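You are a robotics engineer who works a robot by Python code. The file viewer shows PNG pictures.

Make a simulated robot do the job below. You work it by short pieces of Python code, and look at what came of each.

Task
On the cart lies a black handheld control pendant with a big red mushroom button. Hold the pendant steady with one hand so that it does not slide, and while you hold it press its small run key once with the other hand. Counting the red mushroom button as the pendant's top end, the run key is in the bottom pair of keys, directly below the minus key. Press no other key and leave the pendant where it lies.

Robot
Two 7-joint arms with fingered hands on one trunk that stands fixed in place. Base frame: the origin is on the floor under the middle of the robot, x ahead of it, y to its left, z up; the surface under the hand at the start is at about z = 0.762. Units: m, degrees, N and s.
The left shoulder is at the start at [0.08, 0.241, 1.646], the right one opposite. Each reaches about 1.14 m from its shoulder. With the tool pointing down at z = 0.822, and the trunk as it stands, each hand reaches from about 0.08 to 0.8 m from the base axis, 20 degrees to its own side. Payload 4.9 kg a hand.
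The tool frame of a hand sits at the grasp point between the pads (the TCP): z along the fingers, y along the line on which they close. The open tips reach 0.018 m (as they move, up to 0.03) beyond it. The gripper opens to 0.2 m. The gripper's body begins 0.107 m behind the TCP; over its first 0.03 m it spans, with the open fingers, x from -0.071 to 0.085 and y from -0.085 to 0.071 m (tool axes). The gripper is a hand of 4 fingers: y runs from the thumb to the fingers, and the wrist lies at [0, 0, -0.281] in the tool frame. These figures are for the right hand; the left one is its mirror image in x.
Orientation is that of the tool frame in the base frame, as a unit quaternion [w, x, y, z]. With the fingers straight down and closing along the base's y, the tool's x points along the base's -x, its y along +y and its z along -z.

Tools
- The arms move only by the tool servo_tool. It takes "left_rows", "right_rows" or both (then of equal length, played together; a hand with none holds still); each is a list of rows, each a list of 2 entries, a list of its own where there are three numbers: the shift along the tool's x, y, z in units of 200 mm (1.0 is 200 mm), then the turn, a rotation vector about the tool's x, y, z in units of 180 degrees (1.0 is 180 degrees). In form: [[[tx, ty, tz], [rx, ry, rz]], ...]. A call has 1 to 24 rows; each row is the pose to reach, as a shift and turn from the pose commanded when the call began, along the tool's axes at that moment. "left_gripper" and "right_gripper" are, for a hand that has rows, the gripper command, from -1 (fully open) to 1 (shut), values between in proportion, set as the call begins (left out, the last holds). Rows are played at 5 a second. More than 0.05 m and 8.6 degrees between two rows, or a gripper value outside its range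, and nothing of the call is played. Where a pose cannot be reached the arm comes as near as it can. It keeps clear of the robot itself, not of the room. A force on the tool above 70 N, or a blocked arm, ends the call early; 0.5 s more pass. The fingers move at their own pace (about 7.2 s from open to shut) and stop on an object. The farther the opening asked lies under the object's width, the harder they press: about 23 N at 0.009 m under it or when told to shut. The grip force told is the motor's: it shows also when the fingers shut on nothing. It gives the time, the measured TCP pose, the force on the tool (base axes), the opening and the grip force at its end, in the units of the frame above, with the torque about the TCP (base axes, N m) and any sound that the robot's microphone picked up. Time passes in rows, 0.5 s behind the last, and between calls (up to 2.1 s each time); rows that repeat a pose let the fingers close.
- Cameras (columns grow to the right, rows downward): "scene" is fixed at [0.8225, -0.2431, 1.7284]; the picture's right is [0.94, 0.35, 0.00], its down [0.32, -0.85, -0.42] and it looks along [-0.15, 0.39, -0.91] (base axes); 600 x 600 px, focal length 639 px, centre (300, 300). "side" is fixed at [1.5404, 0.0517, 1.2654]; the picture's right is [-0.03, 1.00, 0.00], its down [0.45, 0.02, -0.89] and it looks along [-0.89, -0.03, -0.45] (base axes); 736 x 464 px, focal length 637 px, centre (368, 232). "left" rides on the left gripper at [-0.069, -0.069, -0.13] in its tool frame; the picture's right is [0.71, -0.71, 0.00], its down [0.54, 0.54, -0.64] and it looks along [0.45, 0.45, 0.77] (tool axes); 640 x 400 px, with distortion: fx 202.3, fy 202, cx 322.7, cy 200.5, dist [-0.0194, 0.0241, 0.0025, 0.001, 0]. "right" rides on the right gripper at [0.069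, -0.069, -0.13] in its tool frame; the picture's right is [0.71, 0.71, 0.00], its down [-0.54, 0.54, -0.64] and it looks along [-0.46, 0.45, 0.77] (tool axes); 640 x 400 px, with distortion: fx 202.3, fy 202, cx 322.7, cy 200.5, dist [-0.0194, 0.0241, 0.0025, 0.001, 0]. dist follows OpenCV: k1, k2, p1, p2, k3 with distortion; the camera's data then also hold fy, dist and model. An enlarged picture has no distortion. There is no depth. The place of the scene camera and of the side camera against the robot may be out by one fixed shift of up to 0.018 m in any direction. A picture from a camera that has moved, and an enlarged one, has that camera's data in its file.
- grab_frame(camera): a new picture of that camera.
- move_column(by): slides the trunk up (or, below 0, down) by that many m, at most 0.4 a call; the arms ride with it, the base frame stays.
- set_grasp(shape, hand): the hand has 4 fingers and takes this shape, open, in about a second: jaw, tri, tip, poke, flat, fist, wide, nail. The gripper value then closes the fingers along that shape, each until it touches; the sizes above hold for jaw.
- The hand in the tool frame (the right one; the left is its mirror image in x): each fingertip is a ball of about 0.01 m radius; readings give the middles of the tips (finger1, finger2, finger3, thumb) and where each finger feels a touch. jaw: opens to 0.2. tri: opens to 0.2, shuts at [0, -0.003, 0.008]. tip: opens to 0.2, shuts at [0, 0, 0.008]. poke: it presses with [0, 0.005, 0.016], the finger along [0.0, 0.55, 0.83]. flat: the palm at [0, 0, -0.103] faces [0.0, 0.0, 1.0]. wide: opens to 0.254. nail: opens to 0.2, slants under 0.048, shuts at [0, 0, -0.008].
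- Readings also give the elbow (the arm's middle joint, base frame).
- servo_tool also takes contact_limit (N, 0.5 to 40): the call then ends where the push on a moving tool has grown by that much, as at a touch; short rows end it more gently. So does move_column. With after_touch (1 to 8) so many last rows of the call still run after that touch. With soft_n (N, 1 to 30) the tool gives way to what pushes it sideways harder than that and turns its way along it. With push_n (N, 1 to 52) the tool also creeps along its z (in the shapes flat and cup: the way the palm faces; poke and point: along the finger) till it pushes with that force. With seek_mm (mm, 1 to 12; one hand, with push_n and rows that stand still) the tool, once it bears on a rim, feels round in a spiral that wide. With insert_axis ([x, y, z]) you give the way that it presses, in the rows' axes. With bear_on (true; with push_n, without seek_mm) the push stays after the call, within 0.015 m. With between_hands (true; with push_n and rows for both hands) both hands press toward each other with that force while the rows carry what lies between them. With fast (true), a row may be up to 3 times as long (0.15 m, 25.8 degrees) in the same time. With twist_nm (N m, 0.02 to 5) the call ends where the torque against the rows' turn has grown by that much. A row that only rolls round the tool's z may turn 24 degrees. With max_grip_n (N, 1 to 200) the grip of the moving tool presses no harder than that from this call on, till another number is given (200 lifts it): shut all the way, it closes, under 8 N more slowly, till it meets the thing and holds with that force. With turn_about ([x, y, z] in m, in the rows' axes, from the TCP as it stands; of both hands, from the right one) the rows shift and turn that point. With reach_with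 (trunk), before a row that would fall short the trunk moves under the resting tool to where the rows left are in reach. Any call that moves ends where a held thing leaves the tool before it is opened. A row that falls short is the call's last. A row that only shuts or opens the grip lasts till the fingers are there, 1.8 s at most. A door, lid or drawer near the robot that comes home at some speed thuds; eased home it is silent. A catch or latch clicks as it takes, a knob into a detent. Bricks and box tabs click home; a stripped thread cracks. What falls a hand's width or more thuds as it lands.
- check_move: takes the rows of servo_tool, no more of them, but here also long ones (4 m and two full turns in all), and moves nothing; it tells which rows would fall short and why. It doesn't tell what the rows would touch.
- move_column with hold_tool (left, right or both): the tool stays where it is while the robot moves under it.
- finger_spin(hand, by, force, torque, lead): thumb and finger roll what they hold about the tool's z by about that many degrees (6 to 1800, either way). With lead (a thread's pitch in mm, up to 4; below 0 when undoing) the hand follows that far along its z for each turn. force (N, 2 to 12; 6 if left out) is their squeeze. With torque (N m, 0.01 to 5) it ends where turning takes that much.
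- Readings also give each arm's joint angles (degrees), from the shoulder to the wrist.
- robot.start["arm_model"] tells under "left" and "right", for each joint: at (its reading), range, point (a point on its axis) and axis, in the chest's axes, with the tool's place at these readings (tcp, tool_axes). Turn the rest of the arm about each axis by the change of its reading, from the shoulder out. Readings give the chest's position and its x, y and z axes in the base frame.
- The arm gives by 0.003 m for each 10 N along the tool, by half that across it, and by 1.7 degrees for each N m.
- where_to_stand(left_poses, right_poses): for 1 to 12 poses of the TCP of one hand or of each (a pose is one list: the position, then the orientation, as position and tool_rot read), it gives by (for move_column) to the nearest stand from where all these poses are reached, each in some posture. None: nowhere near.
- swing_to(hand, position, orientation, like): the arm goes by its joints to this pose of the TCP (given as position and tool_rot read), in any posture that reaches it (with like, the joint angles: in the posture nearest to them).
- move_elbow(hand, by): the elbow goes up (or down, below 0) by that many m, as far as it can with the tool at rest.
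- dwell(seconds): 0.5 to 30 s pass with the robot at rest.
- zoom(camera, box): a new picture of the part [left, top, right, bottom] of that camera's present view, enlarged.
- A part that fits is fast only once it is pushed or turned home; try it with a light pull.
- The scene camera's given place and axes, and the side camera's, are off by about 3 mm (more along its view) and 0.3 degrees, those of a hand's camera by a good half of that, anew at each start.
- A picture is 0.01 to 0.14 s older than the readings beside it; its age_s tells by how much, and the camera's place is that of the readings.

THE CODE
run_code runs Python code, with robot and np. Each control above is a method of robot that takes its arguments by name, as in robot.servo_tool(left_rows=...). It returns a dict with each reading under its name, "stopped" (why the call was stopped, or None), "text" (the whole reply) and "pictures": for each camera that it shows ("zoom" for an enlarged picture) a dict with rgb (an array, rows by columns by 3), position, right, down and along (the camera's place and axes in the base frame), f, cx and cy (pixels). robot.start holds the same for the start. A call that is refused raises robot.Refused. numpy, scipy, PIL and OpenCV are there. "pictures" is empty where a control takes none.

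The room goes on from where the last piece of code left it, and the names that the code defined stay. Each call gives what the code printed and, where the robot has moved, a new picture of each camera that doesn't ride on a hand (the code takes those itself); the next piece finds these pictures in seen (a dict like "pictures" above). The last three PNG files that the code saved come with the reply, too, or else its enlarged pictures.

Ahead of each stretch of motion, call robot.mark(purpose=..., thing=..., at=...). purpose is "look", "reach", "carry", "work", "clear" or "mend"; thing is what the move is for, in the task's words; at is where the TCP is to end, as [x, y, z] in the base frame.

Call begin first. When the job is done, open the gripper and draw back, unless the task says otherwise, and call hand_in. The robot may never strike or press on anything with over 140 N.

Request:
begin()

```text
The code runs in /workdir/runs/start0.
time: 0.0
left_position: [0.5233, 0.2674, 1.0565]
left_tool_rot: [-0.001, 0.0, 1.0, 0.0]
left_ft_force: [-0.5, 0.3, -0.2]
left_torque: [0.0, 0.0, 0.0]
left_finger_gap: 0.1998
left_grasp_force: 0.0
left_shape: jaw
left_fingertips: [[-0.1099, -0.0002, 0.0084], [-0.0007, 0.1093, 0.0083], [0.1098, -0.0001, 0.009], [0.0004, -0.1101, 0.0085]]
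left_joint angles: [4.2, 1.0, -0.8, 114.2, 0.0, -115.2, 86.6]
left_elbow: [0.1318, 0.2445, 1.1974]
right_position: [0.5361, -0.2389, 0.999]
right_tool_rot: [-0.001, 0.001, 1.0, 0.0]
right_ft_force: [0.5, 0.2, 0.2]
right_torque: [0.02, 0.01, 0.0]
right_finger_gap: 0.1996
right_grasp_force: 0.1
right_shape: jaw
right_fingertips: [[0.1096, -0.0001, 0.0082], [0.0, 0.1091, 0.0084], [-0.1094, 0.0, 0.0081], [0.0001, -0.11, 0.0077]]
right_joint angles: [-5.0, 0.6, 4.8, 106.5, -0.1, -107.0, -89.8]
right_elbow: [0.1247, -0.2421, 1.2022]
trunk travel left (down, up): [-0.664, 0.176]
chest position: [0.0044, 0.0004, 1.6459]
chest axes: [[1.0, -0.0002, -0.0028], [0.0002, 1.0, 0.0], [0.0028, 0.0, 1.0]]
at 0 s; pictures: scene, side
```

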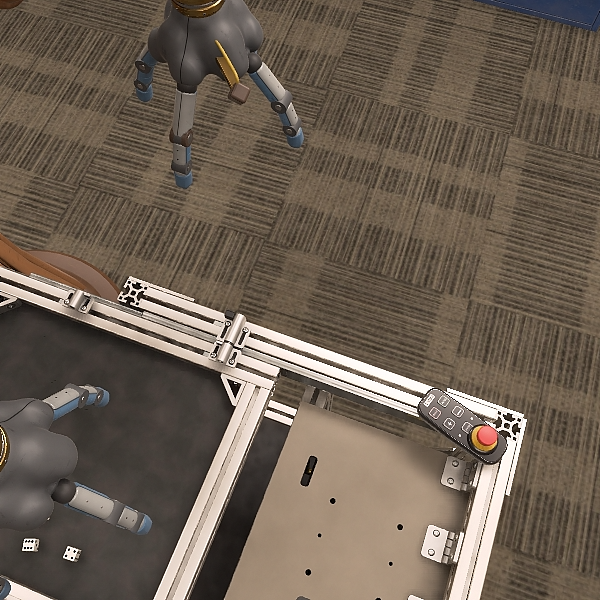

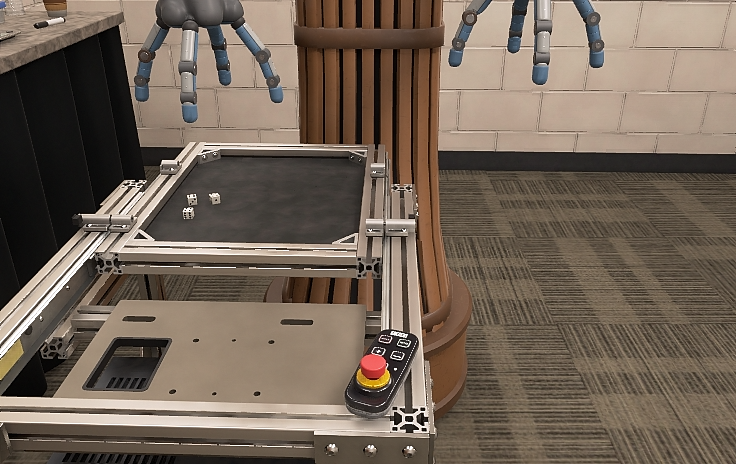

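```python
from PIL import Image
import json
print({k:(v if k not in('pictures','text','arm_model') else '...') for k,v in robot.start.items()})
z1=robot.zoom(camera='scene',box=[405,370,525,490])
z2=robot.zoom(camera='side',box=[325,315,445,435])
for n,z in (('z1',z1),('z2',z2)):
    p=z['pictures']['zoom']
    print({k:v for k,v in p.items() if k!='rgb'},p['rgb'].shape)
    Image.fromarray(p['rgb']).save(n+'.png')
print(z1['text'])
print(robot.start['arm_model'])
for c,p in robot.start['pictures'].items(): print(c,{k:v for k,v in p.items() if k!='rgb'})
```

```text
{'stopped': None, 'text': '...', 'time': 0.0, 'left_position': [0.5233, 0.2674, 1.0565], 'left_tool_rot': [-0.001, 0.0, 1.0, 0.0], 'left_ft_force': [-0.5, 0.3, -0.2], 'left_torque': [0.0, 0.0, 0.0], 'left_finger_gap': 0.1998, 'left_grasp_force': 0.0, 'left_shape': 'jaw', 'left_fingertips': [[-0.1099, -0.0002, 0.0084], [-0.0007, 0.1093, 0.0083], [0.1098, -0.0001, 0.009], [0.0004, -0.1101, 0.0085]], 'left_joint angles': [4.2, 1.0, -0.8, 114.2, 0.0, -115.2, 86.6], 'left_elbow': [0.1318, 0.2445, 1.1974], 'right_position': [0.5361, -0.2389, 0.999], 'right_tool_rot': [-0.001, 0.001, 1.0, 0.0], 'right_ft_force': [0.5, 0.2, 0.2], 'right_torque': [0.02, 0.01, 0.0], 'right_finger_gap': 0.1996, 'right_grasp_force': 0.1, 'right_shape': 'jaw', 'right_fingertips': [[0.1096, -0.0001, 0.0082], [0.0, 0.1091, 0.0084], [-0.1094, 0.0, 0.0081], [0.0001, -0.11, 0.0077]], 'right_joint angles': [-5.0, 0.6, 4.8, 106.5, -0.1, -107.0, -89.8], 'right_elbow': [0.1247, -0.2421, 1.2022], 'trunk travel left (down, up)': [-0.664, 0.176], 'chest position': [0.0044, 0.0004, 1.6459], 'chest axes': [[1.0, -0.0002, -0.0028], [0.0002, 1.0, 0.0], [0.0028, 0.0, 1.0]], 'pictures': '...', 'arm_model': '...'}
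{'position': array([ 0.8225, -0.2431,  1.7284]), 'right': array([0.9371, 0.3489, 0.    ]), 'down': array([ 0.3169, -0.8511, -0.4186]), 'along': array([-0.1461,  0.3923, -0.9082]), 'f': 3197.1, 'cx': -525.0, 'cy': -350.0, 'age_s': 0.034} (600, 600, 3)
{'position': array([1.5404, 0.0517, 1.2654]), 'right': array([-0.0336,  0.9994,  0.    ]), 'down': array([ 0.4486,  0.0151, -0.8936]), 'along': array([-0.8931, -0.03  , -0.4489]), 'f': 2464.7, 'cx': 302.3, 'cy': -320.9, 'age_s': 0.098} (464, 736, 3)
5.00 times; it has an f, cx and cy of its own
{'left': {'at': [4.19, 1.04, -0.77, 114.21, 0.02, -115.16, 86.58], 'range': [[-107.0, 107.0], [-66.0, 124.0], [-147.0, 147.0], [2.0, 147.0], [-164.0, 164.0], [-115.0, 115.0], [-172.0, 172.0]], 'point': [[0.0751, 0.2409, 0.1107], [0.0754, 0.2409, 0.0004], [0.0782, 0.241, -0.1338], [0.126, 0.2439, -0.4459], [0.2629, 0.2521, -0.4266], [0.516, 0.2672, -0.3061], [0.5163, 0.2672, -0.3761]], 'axis': [[-0.0028, 0.0, 1.0], [0.0731, -0.9973, 0.0002], [-0.0209, -0.0014, 0.9998], [0.0596, -0.9982, -0.0001], [-0.9016, -0.0538, -0.4292], [0.0595, -0.9982, 0.0002], [-0.0045, -0.0001, 1.0]], 'slides': [False, False, False, False, False, False, False], 'tcp': [0.5172, 0.2672, -0.5868], 'tool_axes': [[-1.0, 0.0001, -0.0045], [0.0001, 1.0, 0.0001], [0.0045, 0.0001, -1.0]]}, 'right': {'at': [-4.96, 0.61, 4.77, 106.46, -0.06, -106.96, -89.81], 'range': [[-107.0, 107.0], [-66.0, 124.0], [-147.0, 147.0], [2.0, 147.0], [-164.0, 164.0], [-115.0, 115.0], [-172.0, 172.0]], 'point': [[0.0751, -0.241, 0.1107], [0.0754, -0.241, 0.0003], [0.0772, -0.2409, -0.1338], [0.1227, -0.2405, -0.4463], [0.2612, -0.24, -0.4467], [0.5293, -0.2392, -0.3636], [0.5296, -0.2392, -0.4336]], 'axis': [[0.0028, 0.0, -1.0], [0.0864, -0.9963, 0.0002], [0.0134, 0.001, -0.9999], [0.0033,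 -1.0, -0.0009], [0.9551, 0.0029, 0.2961], [0.003, -1.0, 0.0], [0.0046, 0.0, -1.0]], 'slides': [False, False, False, False, False, False, False], 'tcp': [0.5306, -0.2392, -0.6443], 'tool_axes': [[-1.0, 0.0003, -0.0046], [0.0003, 1.0, 0.0], [0.0046, 0.0, -1.0]]}}
scene {'position': array([ 0.8225, -0.2431,  1.7284]), 'right': array([0.9371, 0.3489, 0.    ]), 'down': array([ 0.3169, -0.8511, -0.4186]), 'along': array([-0.1461,  0.3923, -0.9082]), 'f': 639.4, 'cx': 300.0, 'cy': 300.0, 'age_s': 0.034}
right {'position': array([ 0.4662, -0.3084,  1.1304]), 'right': array([-0.7072,  0.707 , -0.    ]), 'down': array([0.5409, 0.5411, 0.6439]), 'along': array([ 0.4553,  0.4553, -0.765 ]), 'f': 202.3, 'cx': 322.7, 'cy': 200.5, 'fy': 202.0, 'dist': array([-0.0194,  0.0241,  0.0025,  0.001 ,  0.    ]), 'model': 'radial', 'age_s': 0.031}
left {'position': array([0.5923, 0.2   , 1.1851]), 'right': array([-7.071e-01, -7.071e-01, -2.000e-04]), 'down': array([-0.5418,  0.5417,  0.6427]), 'along': array([-0.4544,  0.4546, -0.7661]), 'f': 202.3, 'cx': 322.7, 'cy': 200.5, 'fy': 202.0, 'dist': array([-0.0194,  0.0241,  0.0025,  0.001 ,  0.    ]), 'model': 'radial', 'age_s': 0.039}
side {'position': array([1.5404, 0.0517, 1.2654]), 'right': array([-0.0336,  0.9994,  0.    ]), 'down': array([ 0.4486,  0.0151, -0.8936]), 'along': array([-0.8931, -0.03  , -0.4489]), 'f': 637.4, 'cx': 368.0, 'cy': 232.0, 'age_s': 0.098}
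at 0 s; pictures: z1.png, z2.png
```

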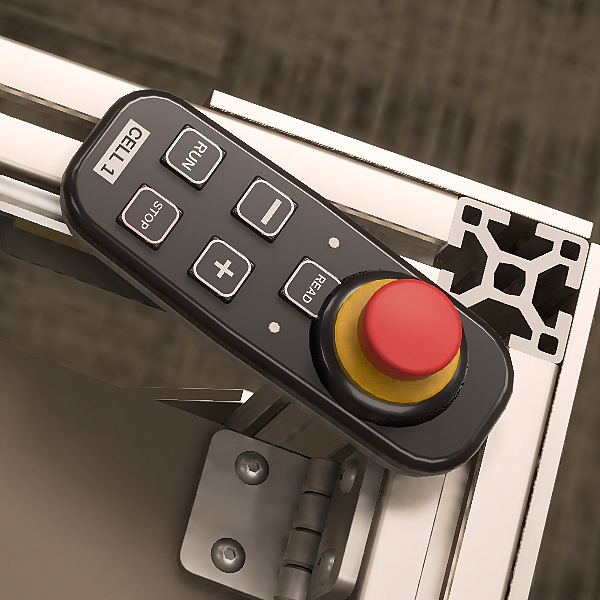

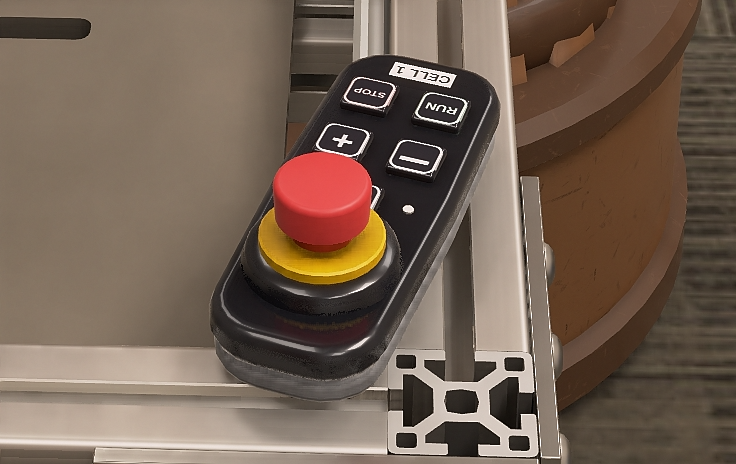

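```python
P1=z1['pictures']['zoom'];P2=z2['pictures']['zoom']
def ray(p,u,v):
    d=p['right']*(u-p['cx'])/p['f']+p['down']*(v-p['cy'])/p.get('fy',p['f'])+p['along']
    return np.array(p['position']),d/np.linalg.norm(d)
def tri(*obs):
    A=np.zeros((3,3));b=np.zeros(3);rs=[ray(*o) for o in obs]
    for o,d in rs:
        M=np.eye(3)-np.outer(d,d);A+=M;b+=M@o
    x=np.linalg.solve(A,b)
    return x,[np.linalg.norm(np.cross(x-o,d)) for o,d in rs]
def onz(p,u,v,z):
    o,d=ray(p,u,v);return o+d*(z-o[2])/d[2]
def proj(p,x):
    d=np.array(x)-p['position'];zz=d@p['along']
    return np.array([p['cx']+p['f']*(d@p['right'])/zz,p['cy']+p.get('fy',p['f'])*(d@p['down'])/zz])
np.set_printoptions(precision=4,suppress=True)
F={'run':((193,155),(441,108)),'stop':((151,214),(369,93)),'minus':((265,208),(416,156)),'plus':((221,268),(343,139)),'led':((334,242),(408.5,209)),'red':((413,323),(322,181)),'post':((508,275),(462,401)),'label':((122,151),(422,74)),
'h1':((470,214),(407,361)),'h2':((570,250),(514,364)),'h3':((548,343),(521,443))}
for k,(a,b) in F.items():
    print(k,*tri((P1,*a),(P2,*b)))
for c in('left','right'):
    g=robot.grab_frame(camera=c)
    Image.fromarray(g['pictures'][c]['rgb']).save(c+'.png')
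```

```text
run [0.9299 0.073  0.8136] [np.float64(0.0003445452529807979), np.float64(0.00034454525298081173)]
stop [0.923  0.0513 0.8137] [np.float64(0.00010706471926360788), np.float64(0.00010706471926369414)]
minus [0.9537 0.0651 0.8136] [np.float64(0.000501618078676545), np.float64(0.0005016180786766187)]
plus [0.9462 0.0434 0.8135] [np.float64(0.0004978996438424685), np.float64(0.0004978996438425448)]
led [0.9753 0.0629 0.8114] [np.float64(0.0004011704831707124), np.float64(0.00040117048317072013)]
red [0.9972 0.0389 0.8381] [np.float64(2.609858026884477e-05), np.float64(2.6098580268945093e-05)]
post [1.0297 0.0779 0.7903] [np.float64(4.67739672878849e-05), np.float64(4.6773967287877936e-05)]
label [0.9102 0.0674 0.8118] [np.float64(0.00033755664602868604), np.float64(0.0003375566460287418)]
h1 [1.0157 0.0754 0.798 ] [np.float64(0.013389192091081135), np.float64(0.013389192091081154)]
h2 [1.0399 0.0876 0.8114] [np.float64(0.0033489621935248797), np.float64(0.003348962193524776)]
h3 [1.045  0.0794 0.784 ] [np.float64(0.014780797315850826), np.float64(0.01478079731585085)]
at 0 s; pictures: left.png, right.png
```

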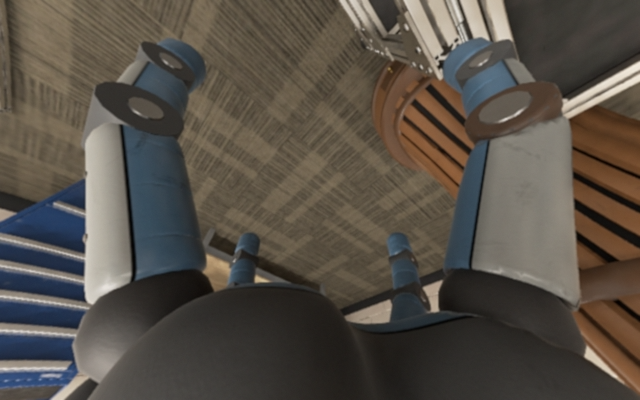

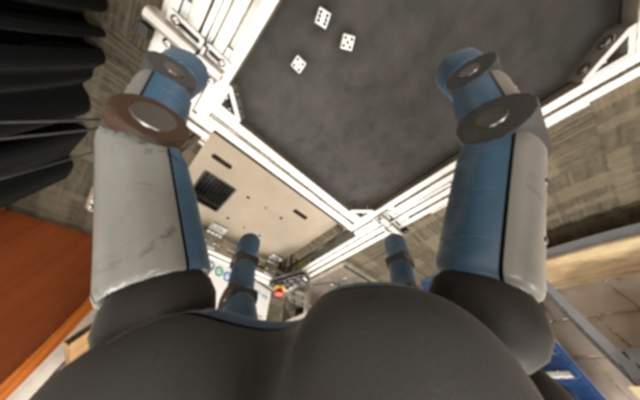

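```python
from scipy.spatial.transform import Rotation as Rot
from PIL import ImageDraw
def Rq(q): return Rot.from_quat([q[1],q[2],q[3],q[0]]).as_matrix()
def qR(R):
    q=Rot.from_matrix(R).as_quat();return [float(q[3]),float(q[0]),float(q[1]),float(q[2])]
S=robot.start
def tips(r,h): return np.array(r[h+'_position'])+np.array(r[h+'_fingertips'])@Rq(r[h+'_tool_rot']).T
CS=S['pictures']['scene'];CD=S['pictures']['side']
def zoomat(cam,x,half):
    C=S['pictures'][cam];u,v=proj(C,x)
    H,W=C['rgb'].shape[:2]
    u=min(max(u,half),W-half);v=min(max(v,half),H-half)
    return robot.zoom(camera=cam,box=[int(u-half),int(v-half),int(u+half),int(v+half)])['pictures']['zoom']
TZ={}
for cam in('scene','side'):
    tiles=[]
    for h in('left','right'):
        for i,t in enumerate(tips(S,h)):
            u,v=proj(S['pictures'][cam],t)
            print(cam,h,i,t,round(u,1),round(v,1))
            H,W=S['pictures'][cam]['rgb'].shape[:2]
            if not(0<u<W and 0<v<H): tiles.append(Image.new('RGB',(300,300)));continue
            p=zoomat(cam,t,50 if cam=='scene' else 39);TZ[cam,h,i]=p
            im=Image.fromarray(p['rgb']);d=ImageDraw.Draw(im);u,v=proj(p,t);r=0.01*p['f']/((t-p['position'])@p['along'])
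            d.ellipse([u-r,v-r,u+r,v+r],outline=(255,255,0))
            tiles.append(im.crop((int(u)-150,int(v)-150,int(u)+150,int(v)+150)))
    M=Image.new('RGB',(1200,600))
    for k,t in enumerate(tiles):M.paste(t,(300*(k%4),300*(k//4)))
    M.save(cam+'_tips.png')
```

```text
scene left 0 [0.6332 0.2672 1.0479] 300.5 141.7
scene left 1 [0.524  0.3767 1.0482] 255.1 61.5
scene left 2 [0.4135 0.2673 1.0477] 150.6 96.8
scene left 3 [0.5229 0.1573 1.048 ] 189.8 182.1
scene right 0 [ 0.4265 -0.2388  0.991 ] -24.1 457.4
scene right 1 [ 0.5363 -0.1298  0.9906] 106.7 402.9
scene right 2 [ 0.6455 -0.2391  0.9907] 149.2 528.6
scene right 3 [ 0.5358 -0.3489  0.9913] 8.3 593.8
side left 0 [0.6332 0.2672 1.0479] 541.8 84.0
side left 1 [0.524  0.3767 1.0482] 597.8 67.5
side left 2 [0.4135 0.2673 1.0477] 515.1 53.3
side left 3 [0.5229 0.1573 1.048 ] 456.8 66.4
side right 0 [ 0.4265 -0.2388  0.991 ] 224.9 85.5
side right 1 [ 0.5363 -0.1298  0.9906] 276.2 103.0
side right 2 [ 0.6455 -0.2391  0.9907] 189.7 122.2
side right 3 [ 0.5358 -0.3489  0.9913] 141.6 101.2
at 0 s; pictures: scene_tips.png, side_tips.png
```

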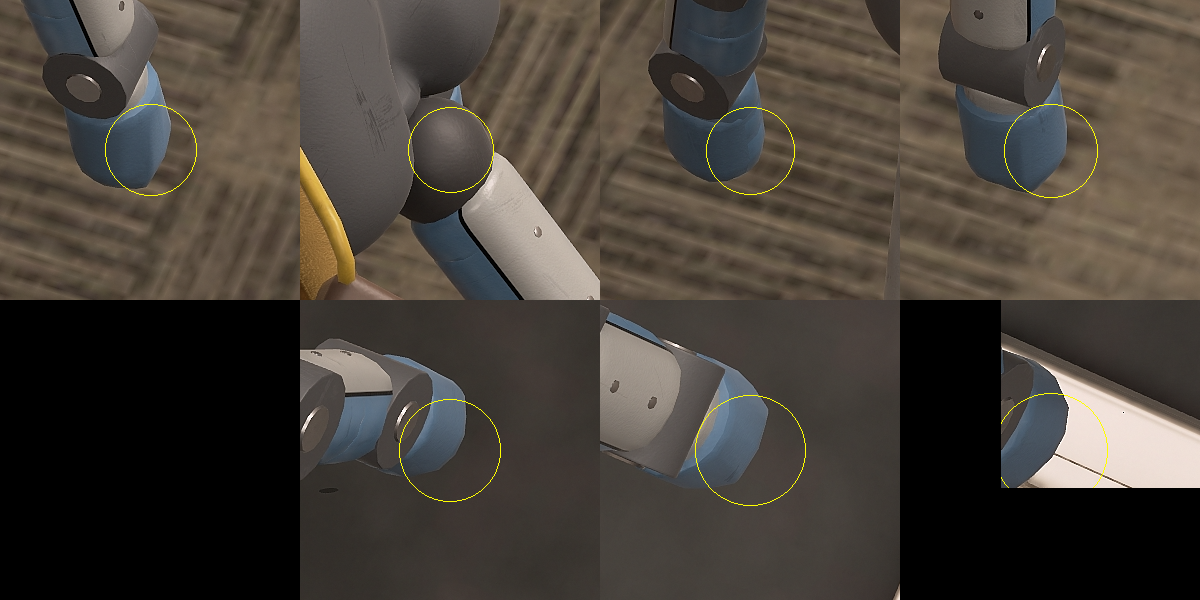

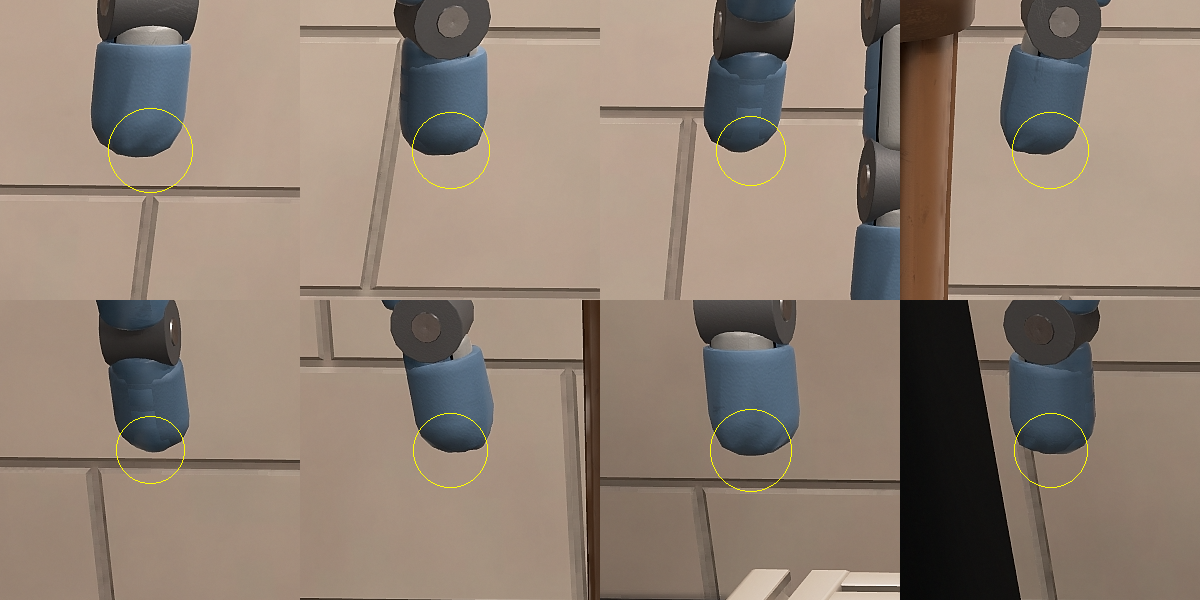

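```python
from scipy.optimize import least_squares
off={('scene','left',0):(-32,-10),('scene','left',2):(-36,-15),('scene','left',3):(-35,-7),('scene','right',1):(-37,-30),('scene','right',2):(-43,-23),
('side','left',0):(-12,-37),('side','left',1):(-7,-35),('side','left',2):(-8,-34),('side','left',3):(-8,-35),('side','right',0):(2,-34),('side','right',1):(3,-36),('side','right',2):(4,-37),('side','right',3):(2,-35)}
def res(s):
    o=[]
    for k,d in off.items():
        t=tips(S,k[1])[k[2]];o+=list(proj(TZ[k],t+s)-proj(TZ[k],t)-d)
    return o
f=least_squares(res,np.zeros(3));print('apparent - true',f.x,np.round(f.fun,1))
SH=-f.x
def fix(p):
    q=dict(p);q['position']=np.array(p['position'])+SH;return q
for k,(a,b) in list(F.items())[:8]:
    print(k,tri((fix(P1),*a),(fix(P2),*b))[0])
A=robot.zoom(camera='scene',box=[270,320,550,600])['pictures']['zoom'];Image.fromarray(A['rgb']).resize((1200,1200),Image.LANCZOS).save('a.png')
B=robot.zoom(camera='side',box=[130,250,470,464])['pictures']['zoom'];Image.fromarray(B['rgb']).resize((1472,928),Image.LANCZOS).save('b.png')
C=robot.zoom(camera='right',box=[240,250,346,316])['pictures']['zoom'];Image.fromarray(C['rgb']).resize((1280,800),Image.LANCZOS).save('c.png')
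```

```text
apparent - true [-0.0068 -0.0011  0.0067] [  1.1 -14.8   0.5 -10.6  -1.5 -17.   -6.2  13.7  -1.8  11.3   4.9   2.
  -0.4   3.6   2.7   5.8   3.2   3.9  -2.4   6.   -4.4   4.9  -3.8   2.4
  -1.    4.1]
run [0.9367 0.074  0.8068]
stop [0.9299 0.0523 0.807 ]
minus [0.9605 0.0661 0.8069]
plus [0.953  0.0445 0.8068]
led [0.9822 0.0639 0.8047]
red [1.0041 0.0399 0.8314]
post [1.0365 0.0789 0.7835]
label [0.917  0.0685 0.8051]
at 0 s; pictures: a.png, b.png, c.png
```

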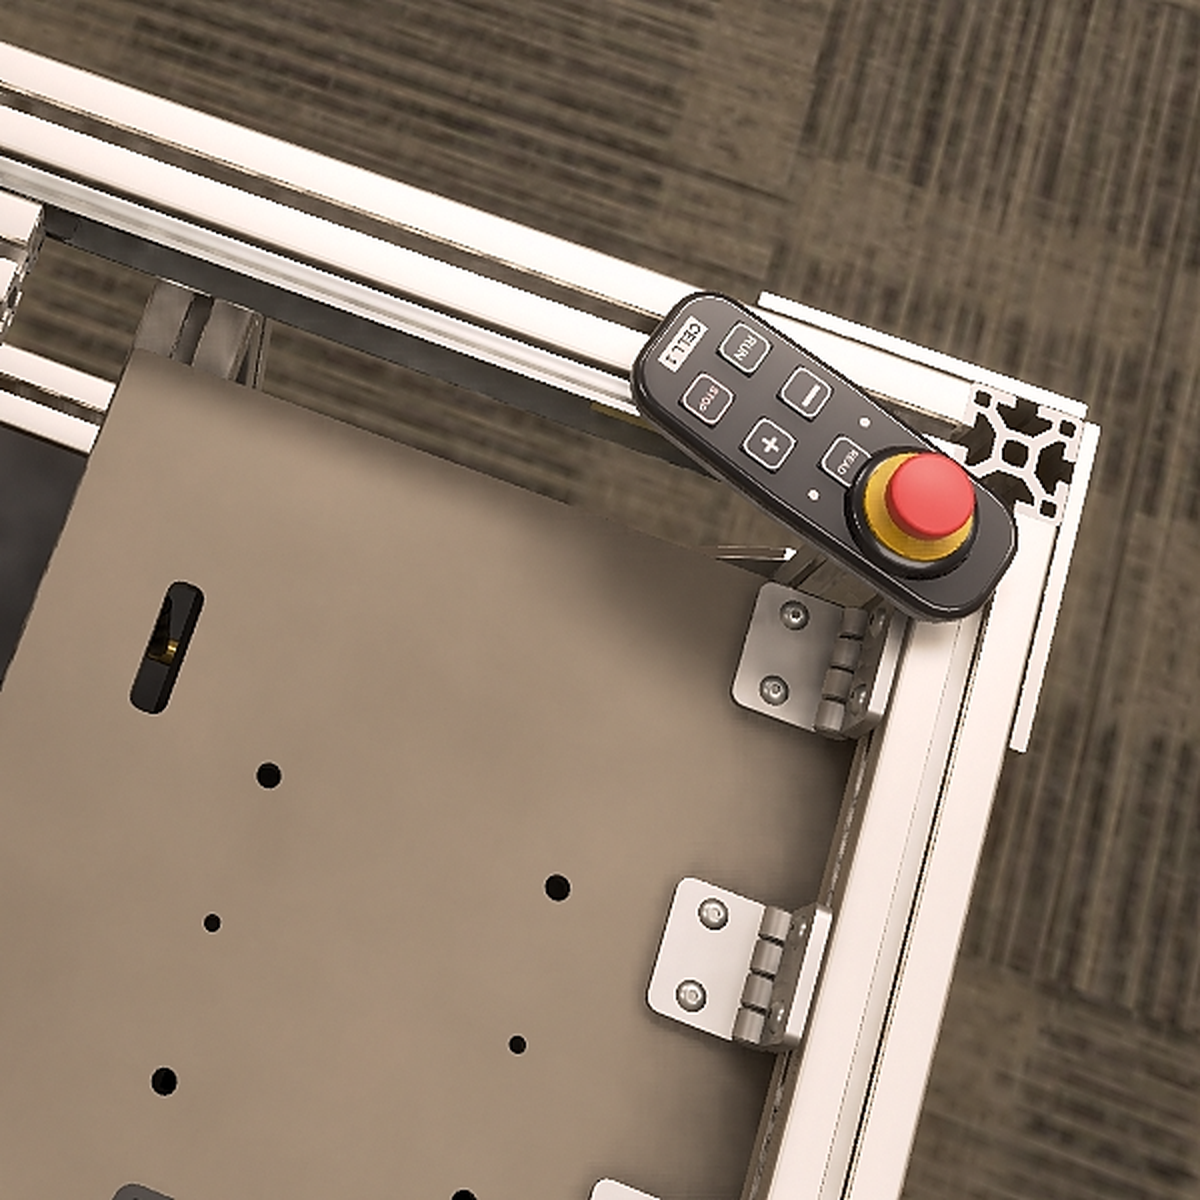

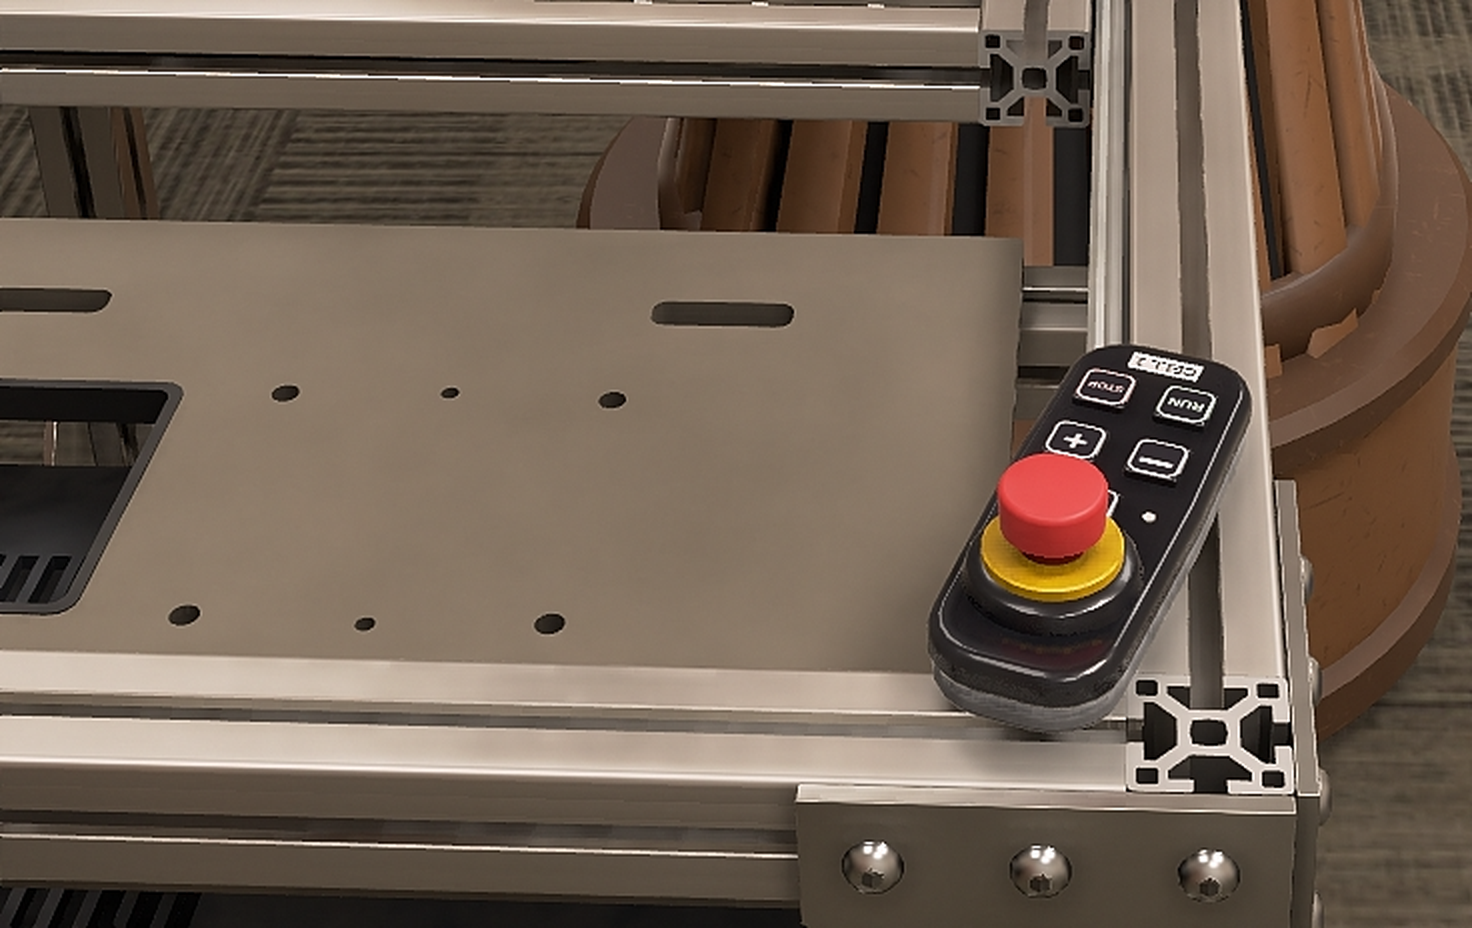

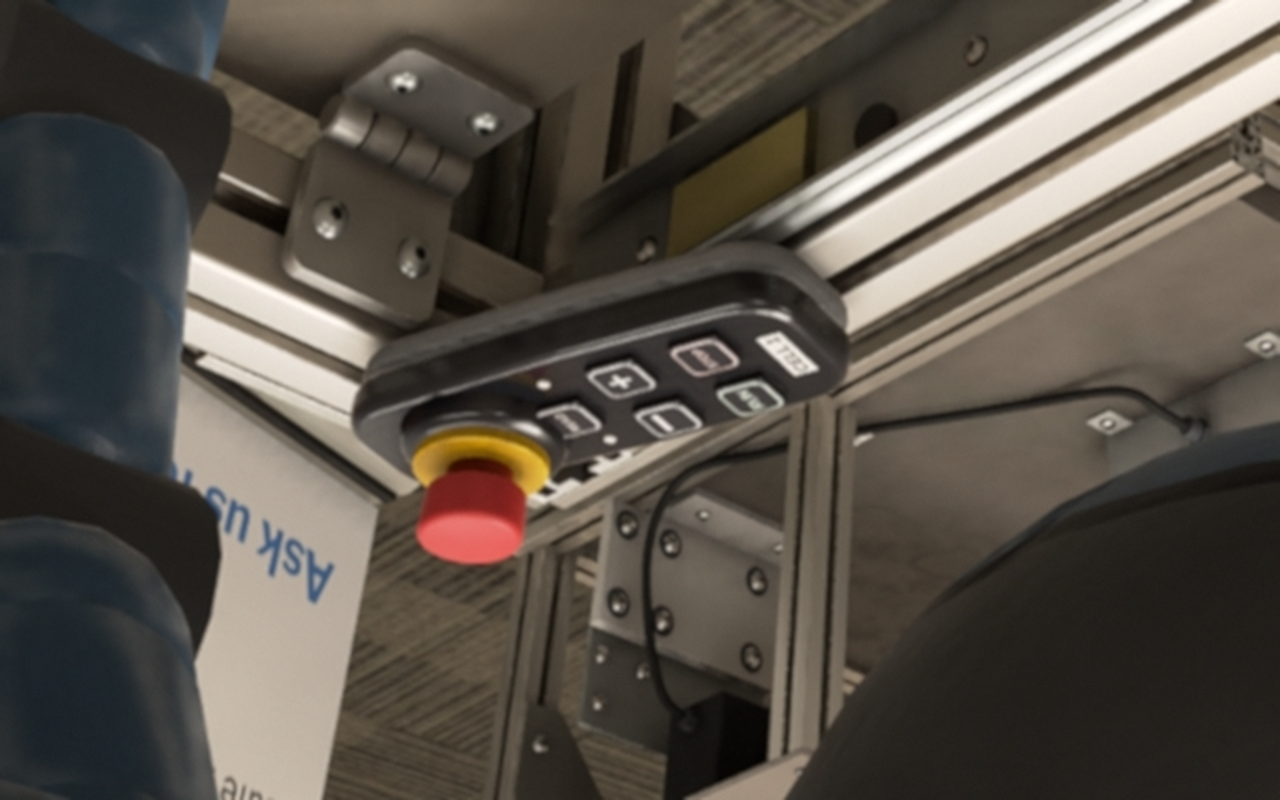

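```python
Af,Bf=fix(A),fix(B)
for k,a,b in [('hole1',(268,775),(612,400)),('hole2',(557,887),(549,623)),('hole3',(164,1081),(285,393)),('slot',(167,648),(722,314)),('platecorner',(134,349),(1021,239))]:
    print(k,*tri((Af,a[0]/2,a[1]/2),(Bf,b[0]/2,b[1]/2)))
K={k:tri((fix(P1),*a),(fix(P2),*b))[0] for k,(a,b) in list(F.items())[:8]}
a=K['red']-K['label'];a[2]=0;a/=np.linalg.norm(a);w=np.array([-a[1],a[0],0]);print(a,np.degrees(np.arctan2(a[1],a[0])))
O=(K['run']+K['stop'])/2
def loc(x): d=x-O;return np.array([d@a,d@w,x[2]])
for k in K: print(k,loc(K[k]))
import cv2
def ortho(p,z,c,ex,ey,sz=(1000,600),s=0.0002):
    uu,vv=np.meshgrid(np.arange(sz[0]),np.arange(sz[1]))
    X=c+((uu-sz[0]/2)*s)[...,None]*ex-((vv-sz[1]/2)*s)[...,None]*ey;X[...,2]=z
    d=X-p['position'];zz=d@p['along']
    return cv2.remap(p['rgb'],(p['cx']+p['f']*(d@p['right'])/zz).astype('f4'),(p['cy']+p['f']*(d@p['down'])/zz).astype('f4'),cv2.INTER_CUBIC)
im=Image.fromarray(ortho(fix(P1),0.800,O+0.04*a,a,w));d=ImageDraw.Draw(im)
for i in range(0,1000,50): d.line([i,0,i,600],fill=(0,160,255));d.text((i+2,2),str(int((i-500)*0.2+40)),fill=(0,255,0))
for j in range(0,600,50): d.line([0,j,1000,j],fill=(0,160,255));d.text((2,j+2),str(int((300-j)*0.2)),fill=(0,255,0))
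im.save('o.png')
print({k:v for k,v in C.items() if k!='rgb'})
for k in K: print(k,proj(C,K[k])*2)
import inspect
print([m for m in dir(robot) if not m.startswith('_')])
```

```text
hole1 [ 0.8304 -0.1054  0.7253] [np.float64(9.227972083026244e-05), np.float64(9.227972083033333e-05)]
hole2 [ 0.9358 -0.1056  0.7249] [np.float64(8.981976600978089e-05), np.float64(8.981976600987291e-05)]
hole3 [ 0.8303 -0.2108  0.7255] [np.float64(0.0003597796115476869), np.float64(0.00035977961154764457)]
slot [ 0.7823 -0.0766  0.7258] [np.float64(0.0001571249364718297), np.float64(0.00015712493647186562)]
platecorner [0.7332 0.0219 0.7257] [np.float64(0.0002829464716643604), np.float64(0.0002829464716643943)]
[ 0.9501 -0.312   0.    ] -18.17886994346356
run [-0.0001  0.0114  0.8068]
stop [ 0.0001 -0.0114  0.807 ]
minus [0.0249 0.0113 0.8069]
plus [ 0.0246 -0.0116  0.8068]
led [0.0462 0.016  0.8047]
red [ 0.0745 -0.      0.8314]
post [0.0932 0.0471 0.7835]
label [-0.0171 -0.      0.8051]
{'position': array([ 0.4662, -0.3084,  1.1304]), 'right': array([-0.7072,  0.707 , -0.    ]), 'down': array([0.5409, 0.5411, 0.6439]), 'along': array([ 0.4553,  0.4553, -0.765 ]), 'f': 1215.5, 'cx': 499.4, 'cy': -298.0, 'age_s': 0.031}
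run [760.3039 371.6051]
stop [714.3842 331.9944]
minus [678.2665 393.2357]
plus [632.8429 353.0948]
led [620.6759 411.2781]
red [483.0356 507.1987]
post [549.9453 425.5368]
label [795.4058 329.8492]
['Refused', 'start']
at 0 s; pictures: o.png
```

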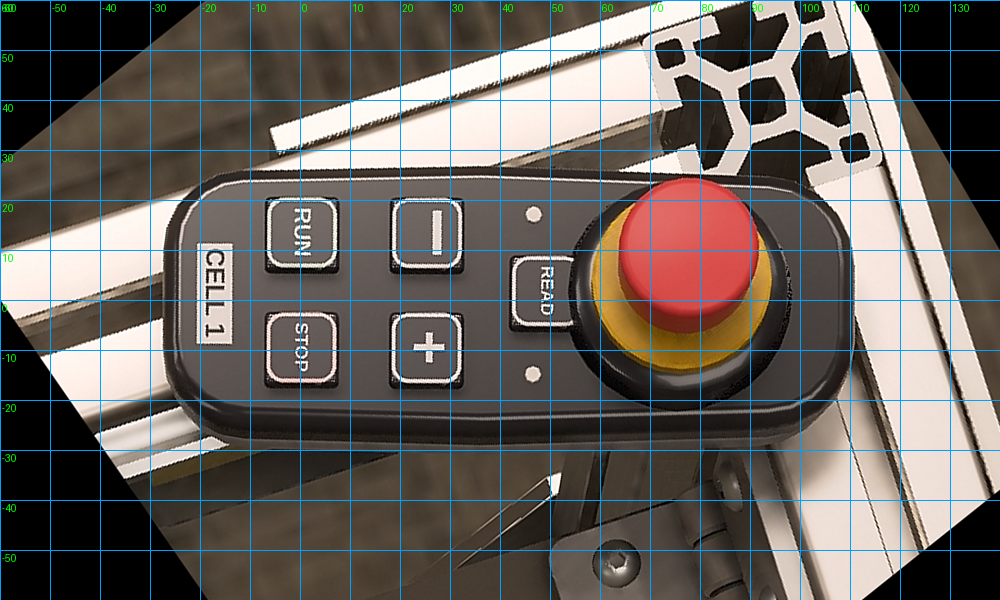

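```python
def projd(p,x):
    d=np.array(x)-p['position'];c=np.array([[d@p['right'],d@p['down'],d@p['along']]])
    Km=np.array([[p['f'],0,p['cx']],[0,p.get('fy',p['f']),p['cy']],[0,0,1]])
    return cv2.projectPoints(c,np.zeros(3),np.zeros(3),Km,np.array(p.get('dist',np.zeros(5))))[0].ravel()
tiles=[]
for h in('left','right'):
    for i,t in enumerate(tips(S,h)):
        u,v=projd(S['pictures'][h],t)
        p=robot.zoom(camera=h,box=[int(u-64),int(v-40),int(u+64),int(v+40)])['pictures']['zoom'];TZ[h,h,i]=p
        im=Image.fromarray(p['rgb']);d=ImageDraw.Draw(im)
        n=t-p['position'];n/=np.linalg.norm(n);e1=np.cross(n,[1,0,0]);e1/=np.linalg.norm(e1);e2=np.cross(n,e1)
        d.line([tuple(proj(p,t+0.01*(np.cos(q)*e1+np.sin(q)*e2))) for q in np.linspace(0,6.284,40)],fill=(255,255,0))
        tiles.append(im.crop((120,0,520,400)))
M=Image.new('RGB',(1600,800))
for k,t in enumerate(tiles):M.paste(t,(400*(k%4),400*(k//4)))
M.save('ht.png')
```

```text
at 0 s; pictures: ht.png
```

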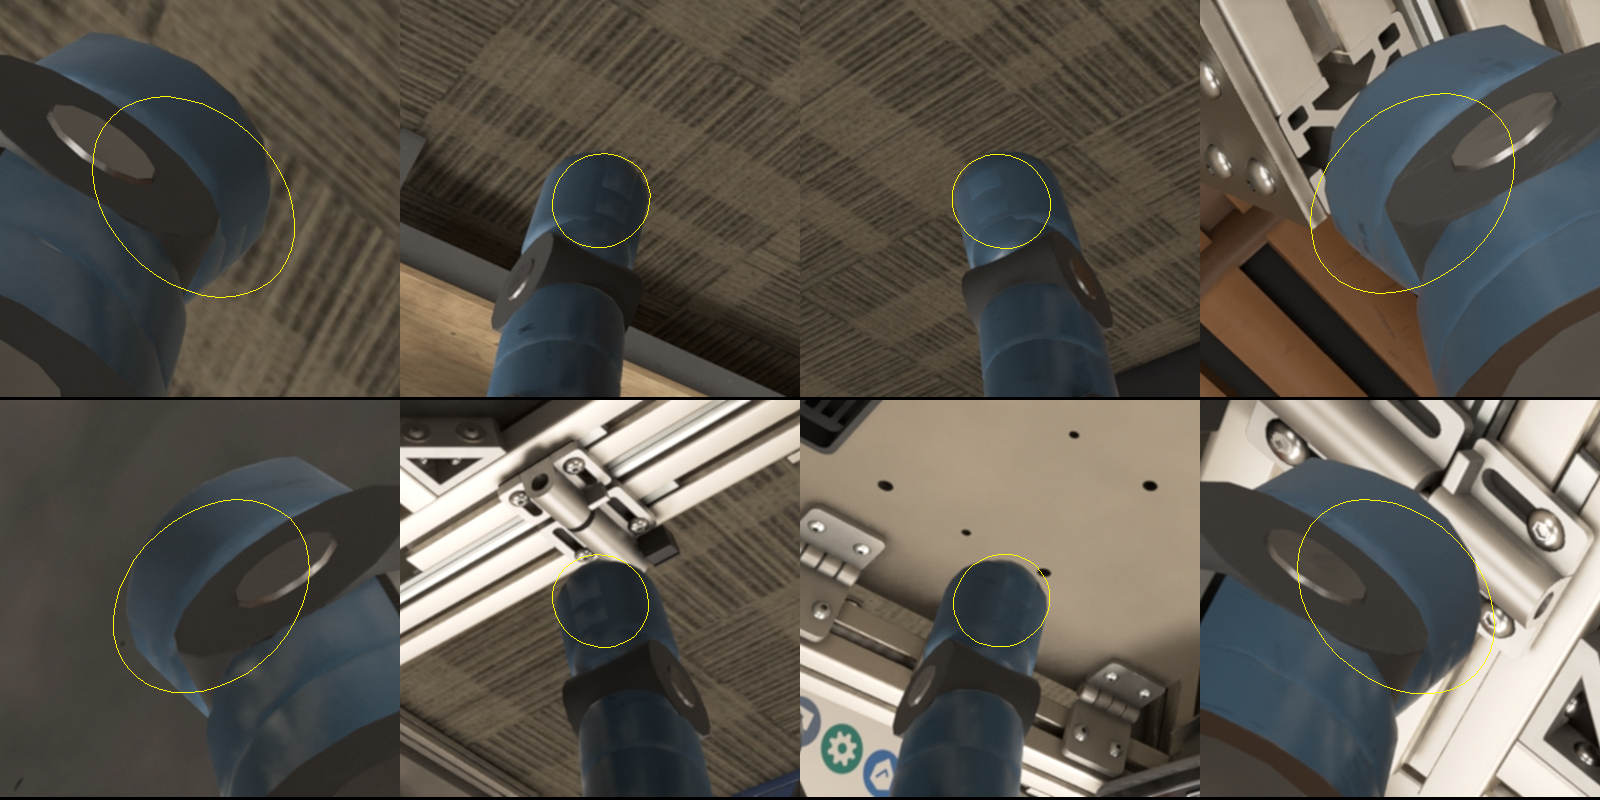

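```python
Hs=robot.zoom(camera='side',box=[100,0,320,139])['pictures']['zoom'];Image.fromarray(Hs['rgb']).resize((1472,928),Image.LANCZOS).save('a.png')
Hc=robot.zoom(camera='scene',box=[115,0,315,200])['pictures']['zoom'];Image.fromarray(Hc['rgb']).resize((1200,1200),Image.LANCZOS).save('b.png')
def frame(z,y):
    z=np.array(z,float);z/=np.linalg.norm(z);y=np.array(y,float);y-=z*(y@z);y/=np.linalg.norm(y);return np.c_[np.cross(y,z),y,z]
up=np.array([0,0,1.])
cen=O+0.0412*a;cen[2]=0.797
for t in(20,25,30,35,40,50,60):
    zt=np.sin(np.radians(t))*w-np.cos(np.radians(t))*up
    for sg in(1,-1):
        R=frame(zt,sg*a);p=cen-0.008*zt
        r=robot.where_to_stand(right_poses=[list(map(float,p))+qR(R)])
        print(t,sg,p-0.281*zt,r['text'])
```

```text
20 1 [ 0.9416 -0.0436  1.0686] by: None
20 -1 [ 0.9416 -0.0436  1.0686] by: None
25 1 [ 0.9343 -0.0657  1.0589] by: None
25 -1 [ 0.9343 -0.0657  1.0589] by: None
30 1 [ 0.9274 -0.087   1.0473] by: None
30 -1 [ 0.9274 -0.087   1.0473] by: None
35 1 [ 0.9207 -0.1072  1.0337] by: None
35 -1 [ 0.9207 -0.1072  1.0337] by: None
40 1 [ 0.9145 -0.1262  1.0184] by: None
40 -1 [ 0.9145 -0.1262  1.0184] by: None
50 1 [ 0.9034 -0.16    0.9828] by: None
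50 -1 [ 0.9034 -0.16    0.9828] by: None
60 1 [ 0.8944 -0.1875  0.9415] by: None
60 -1 [ 0.8944 -0.1875  0.9415] by: None
at 0 s; pictures: scene, side, a.png, b.png
```

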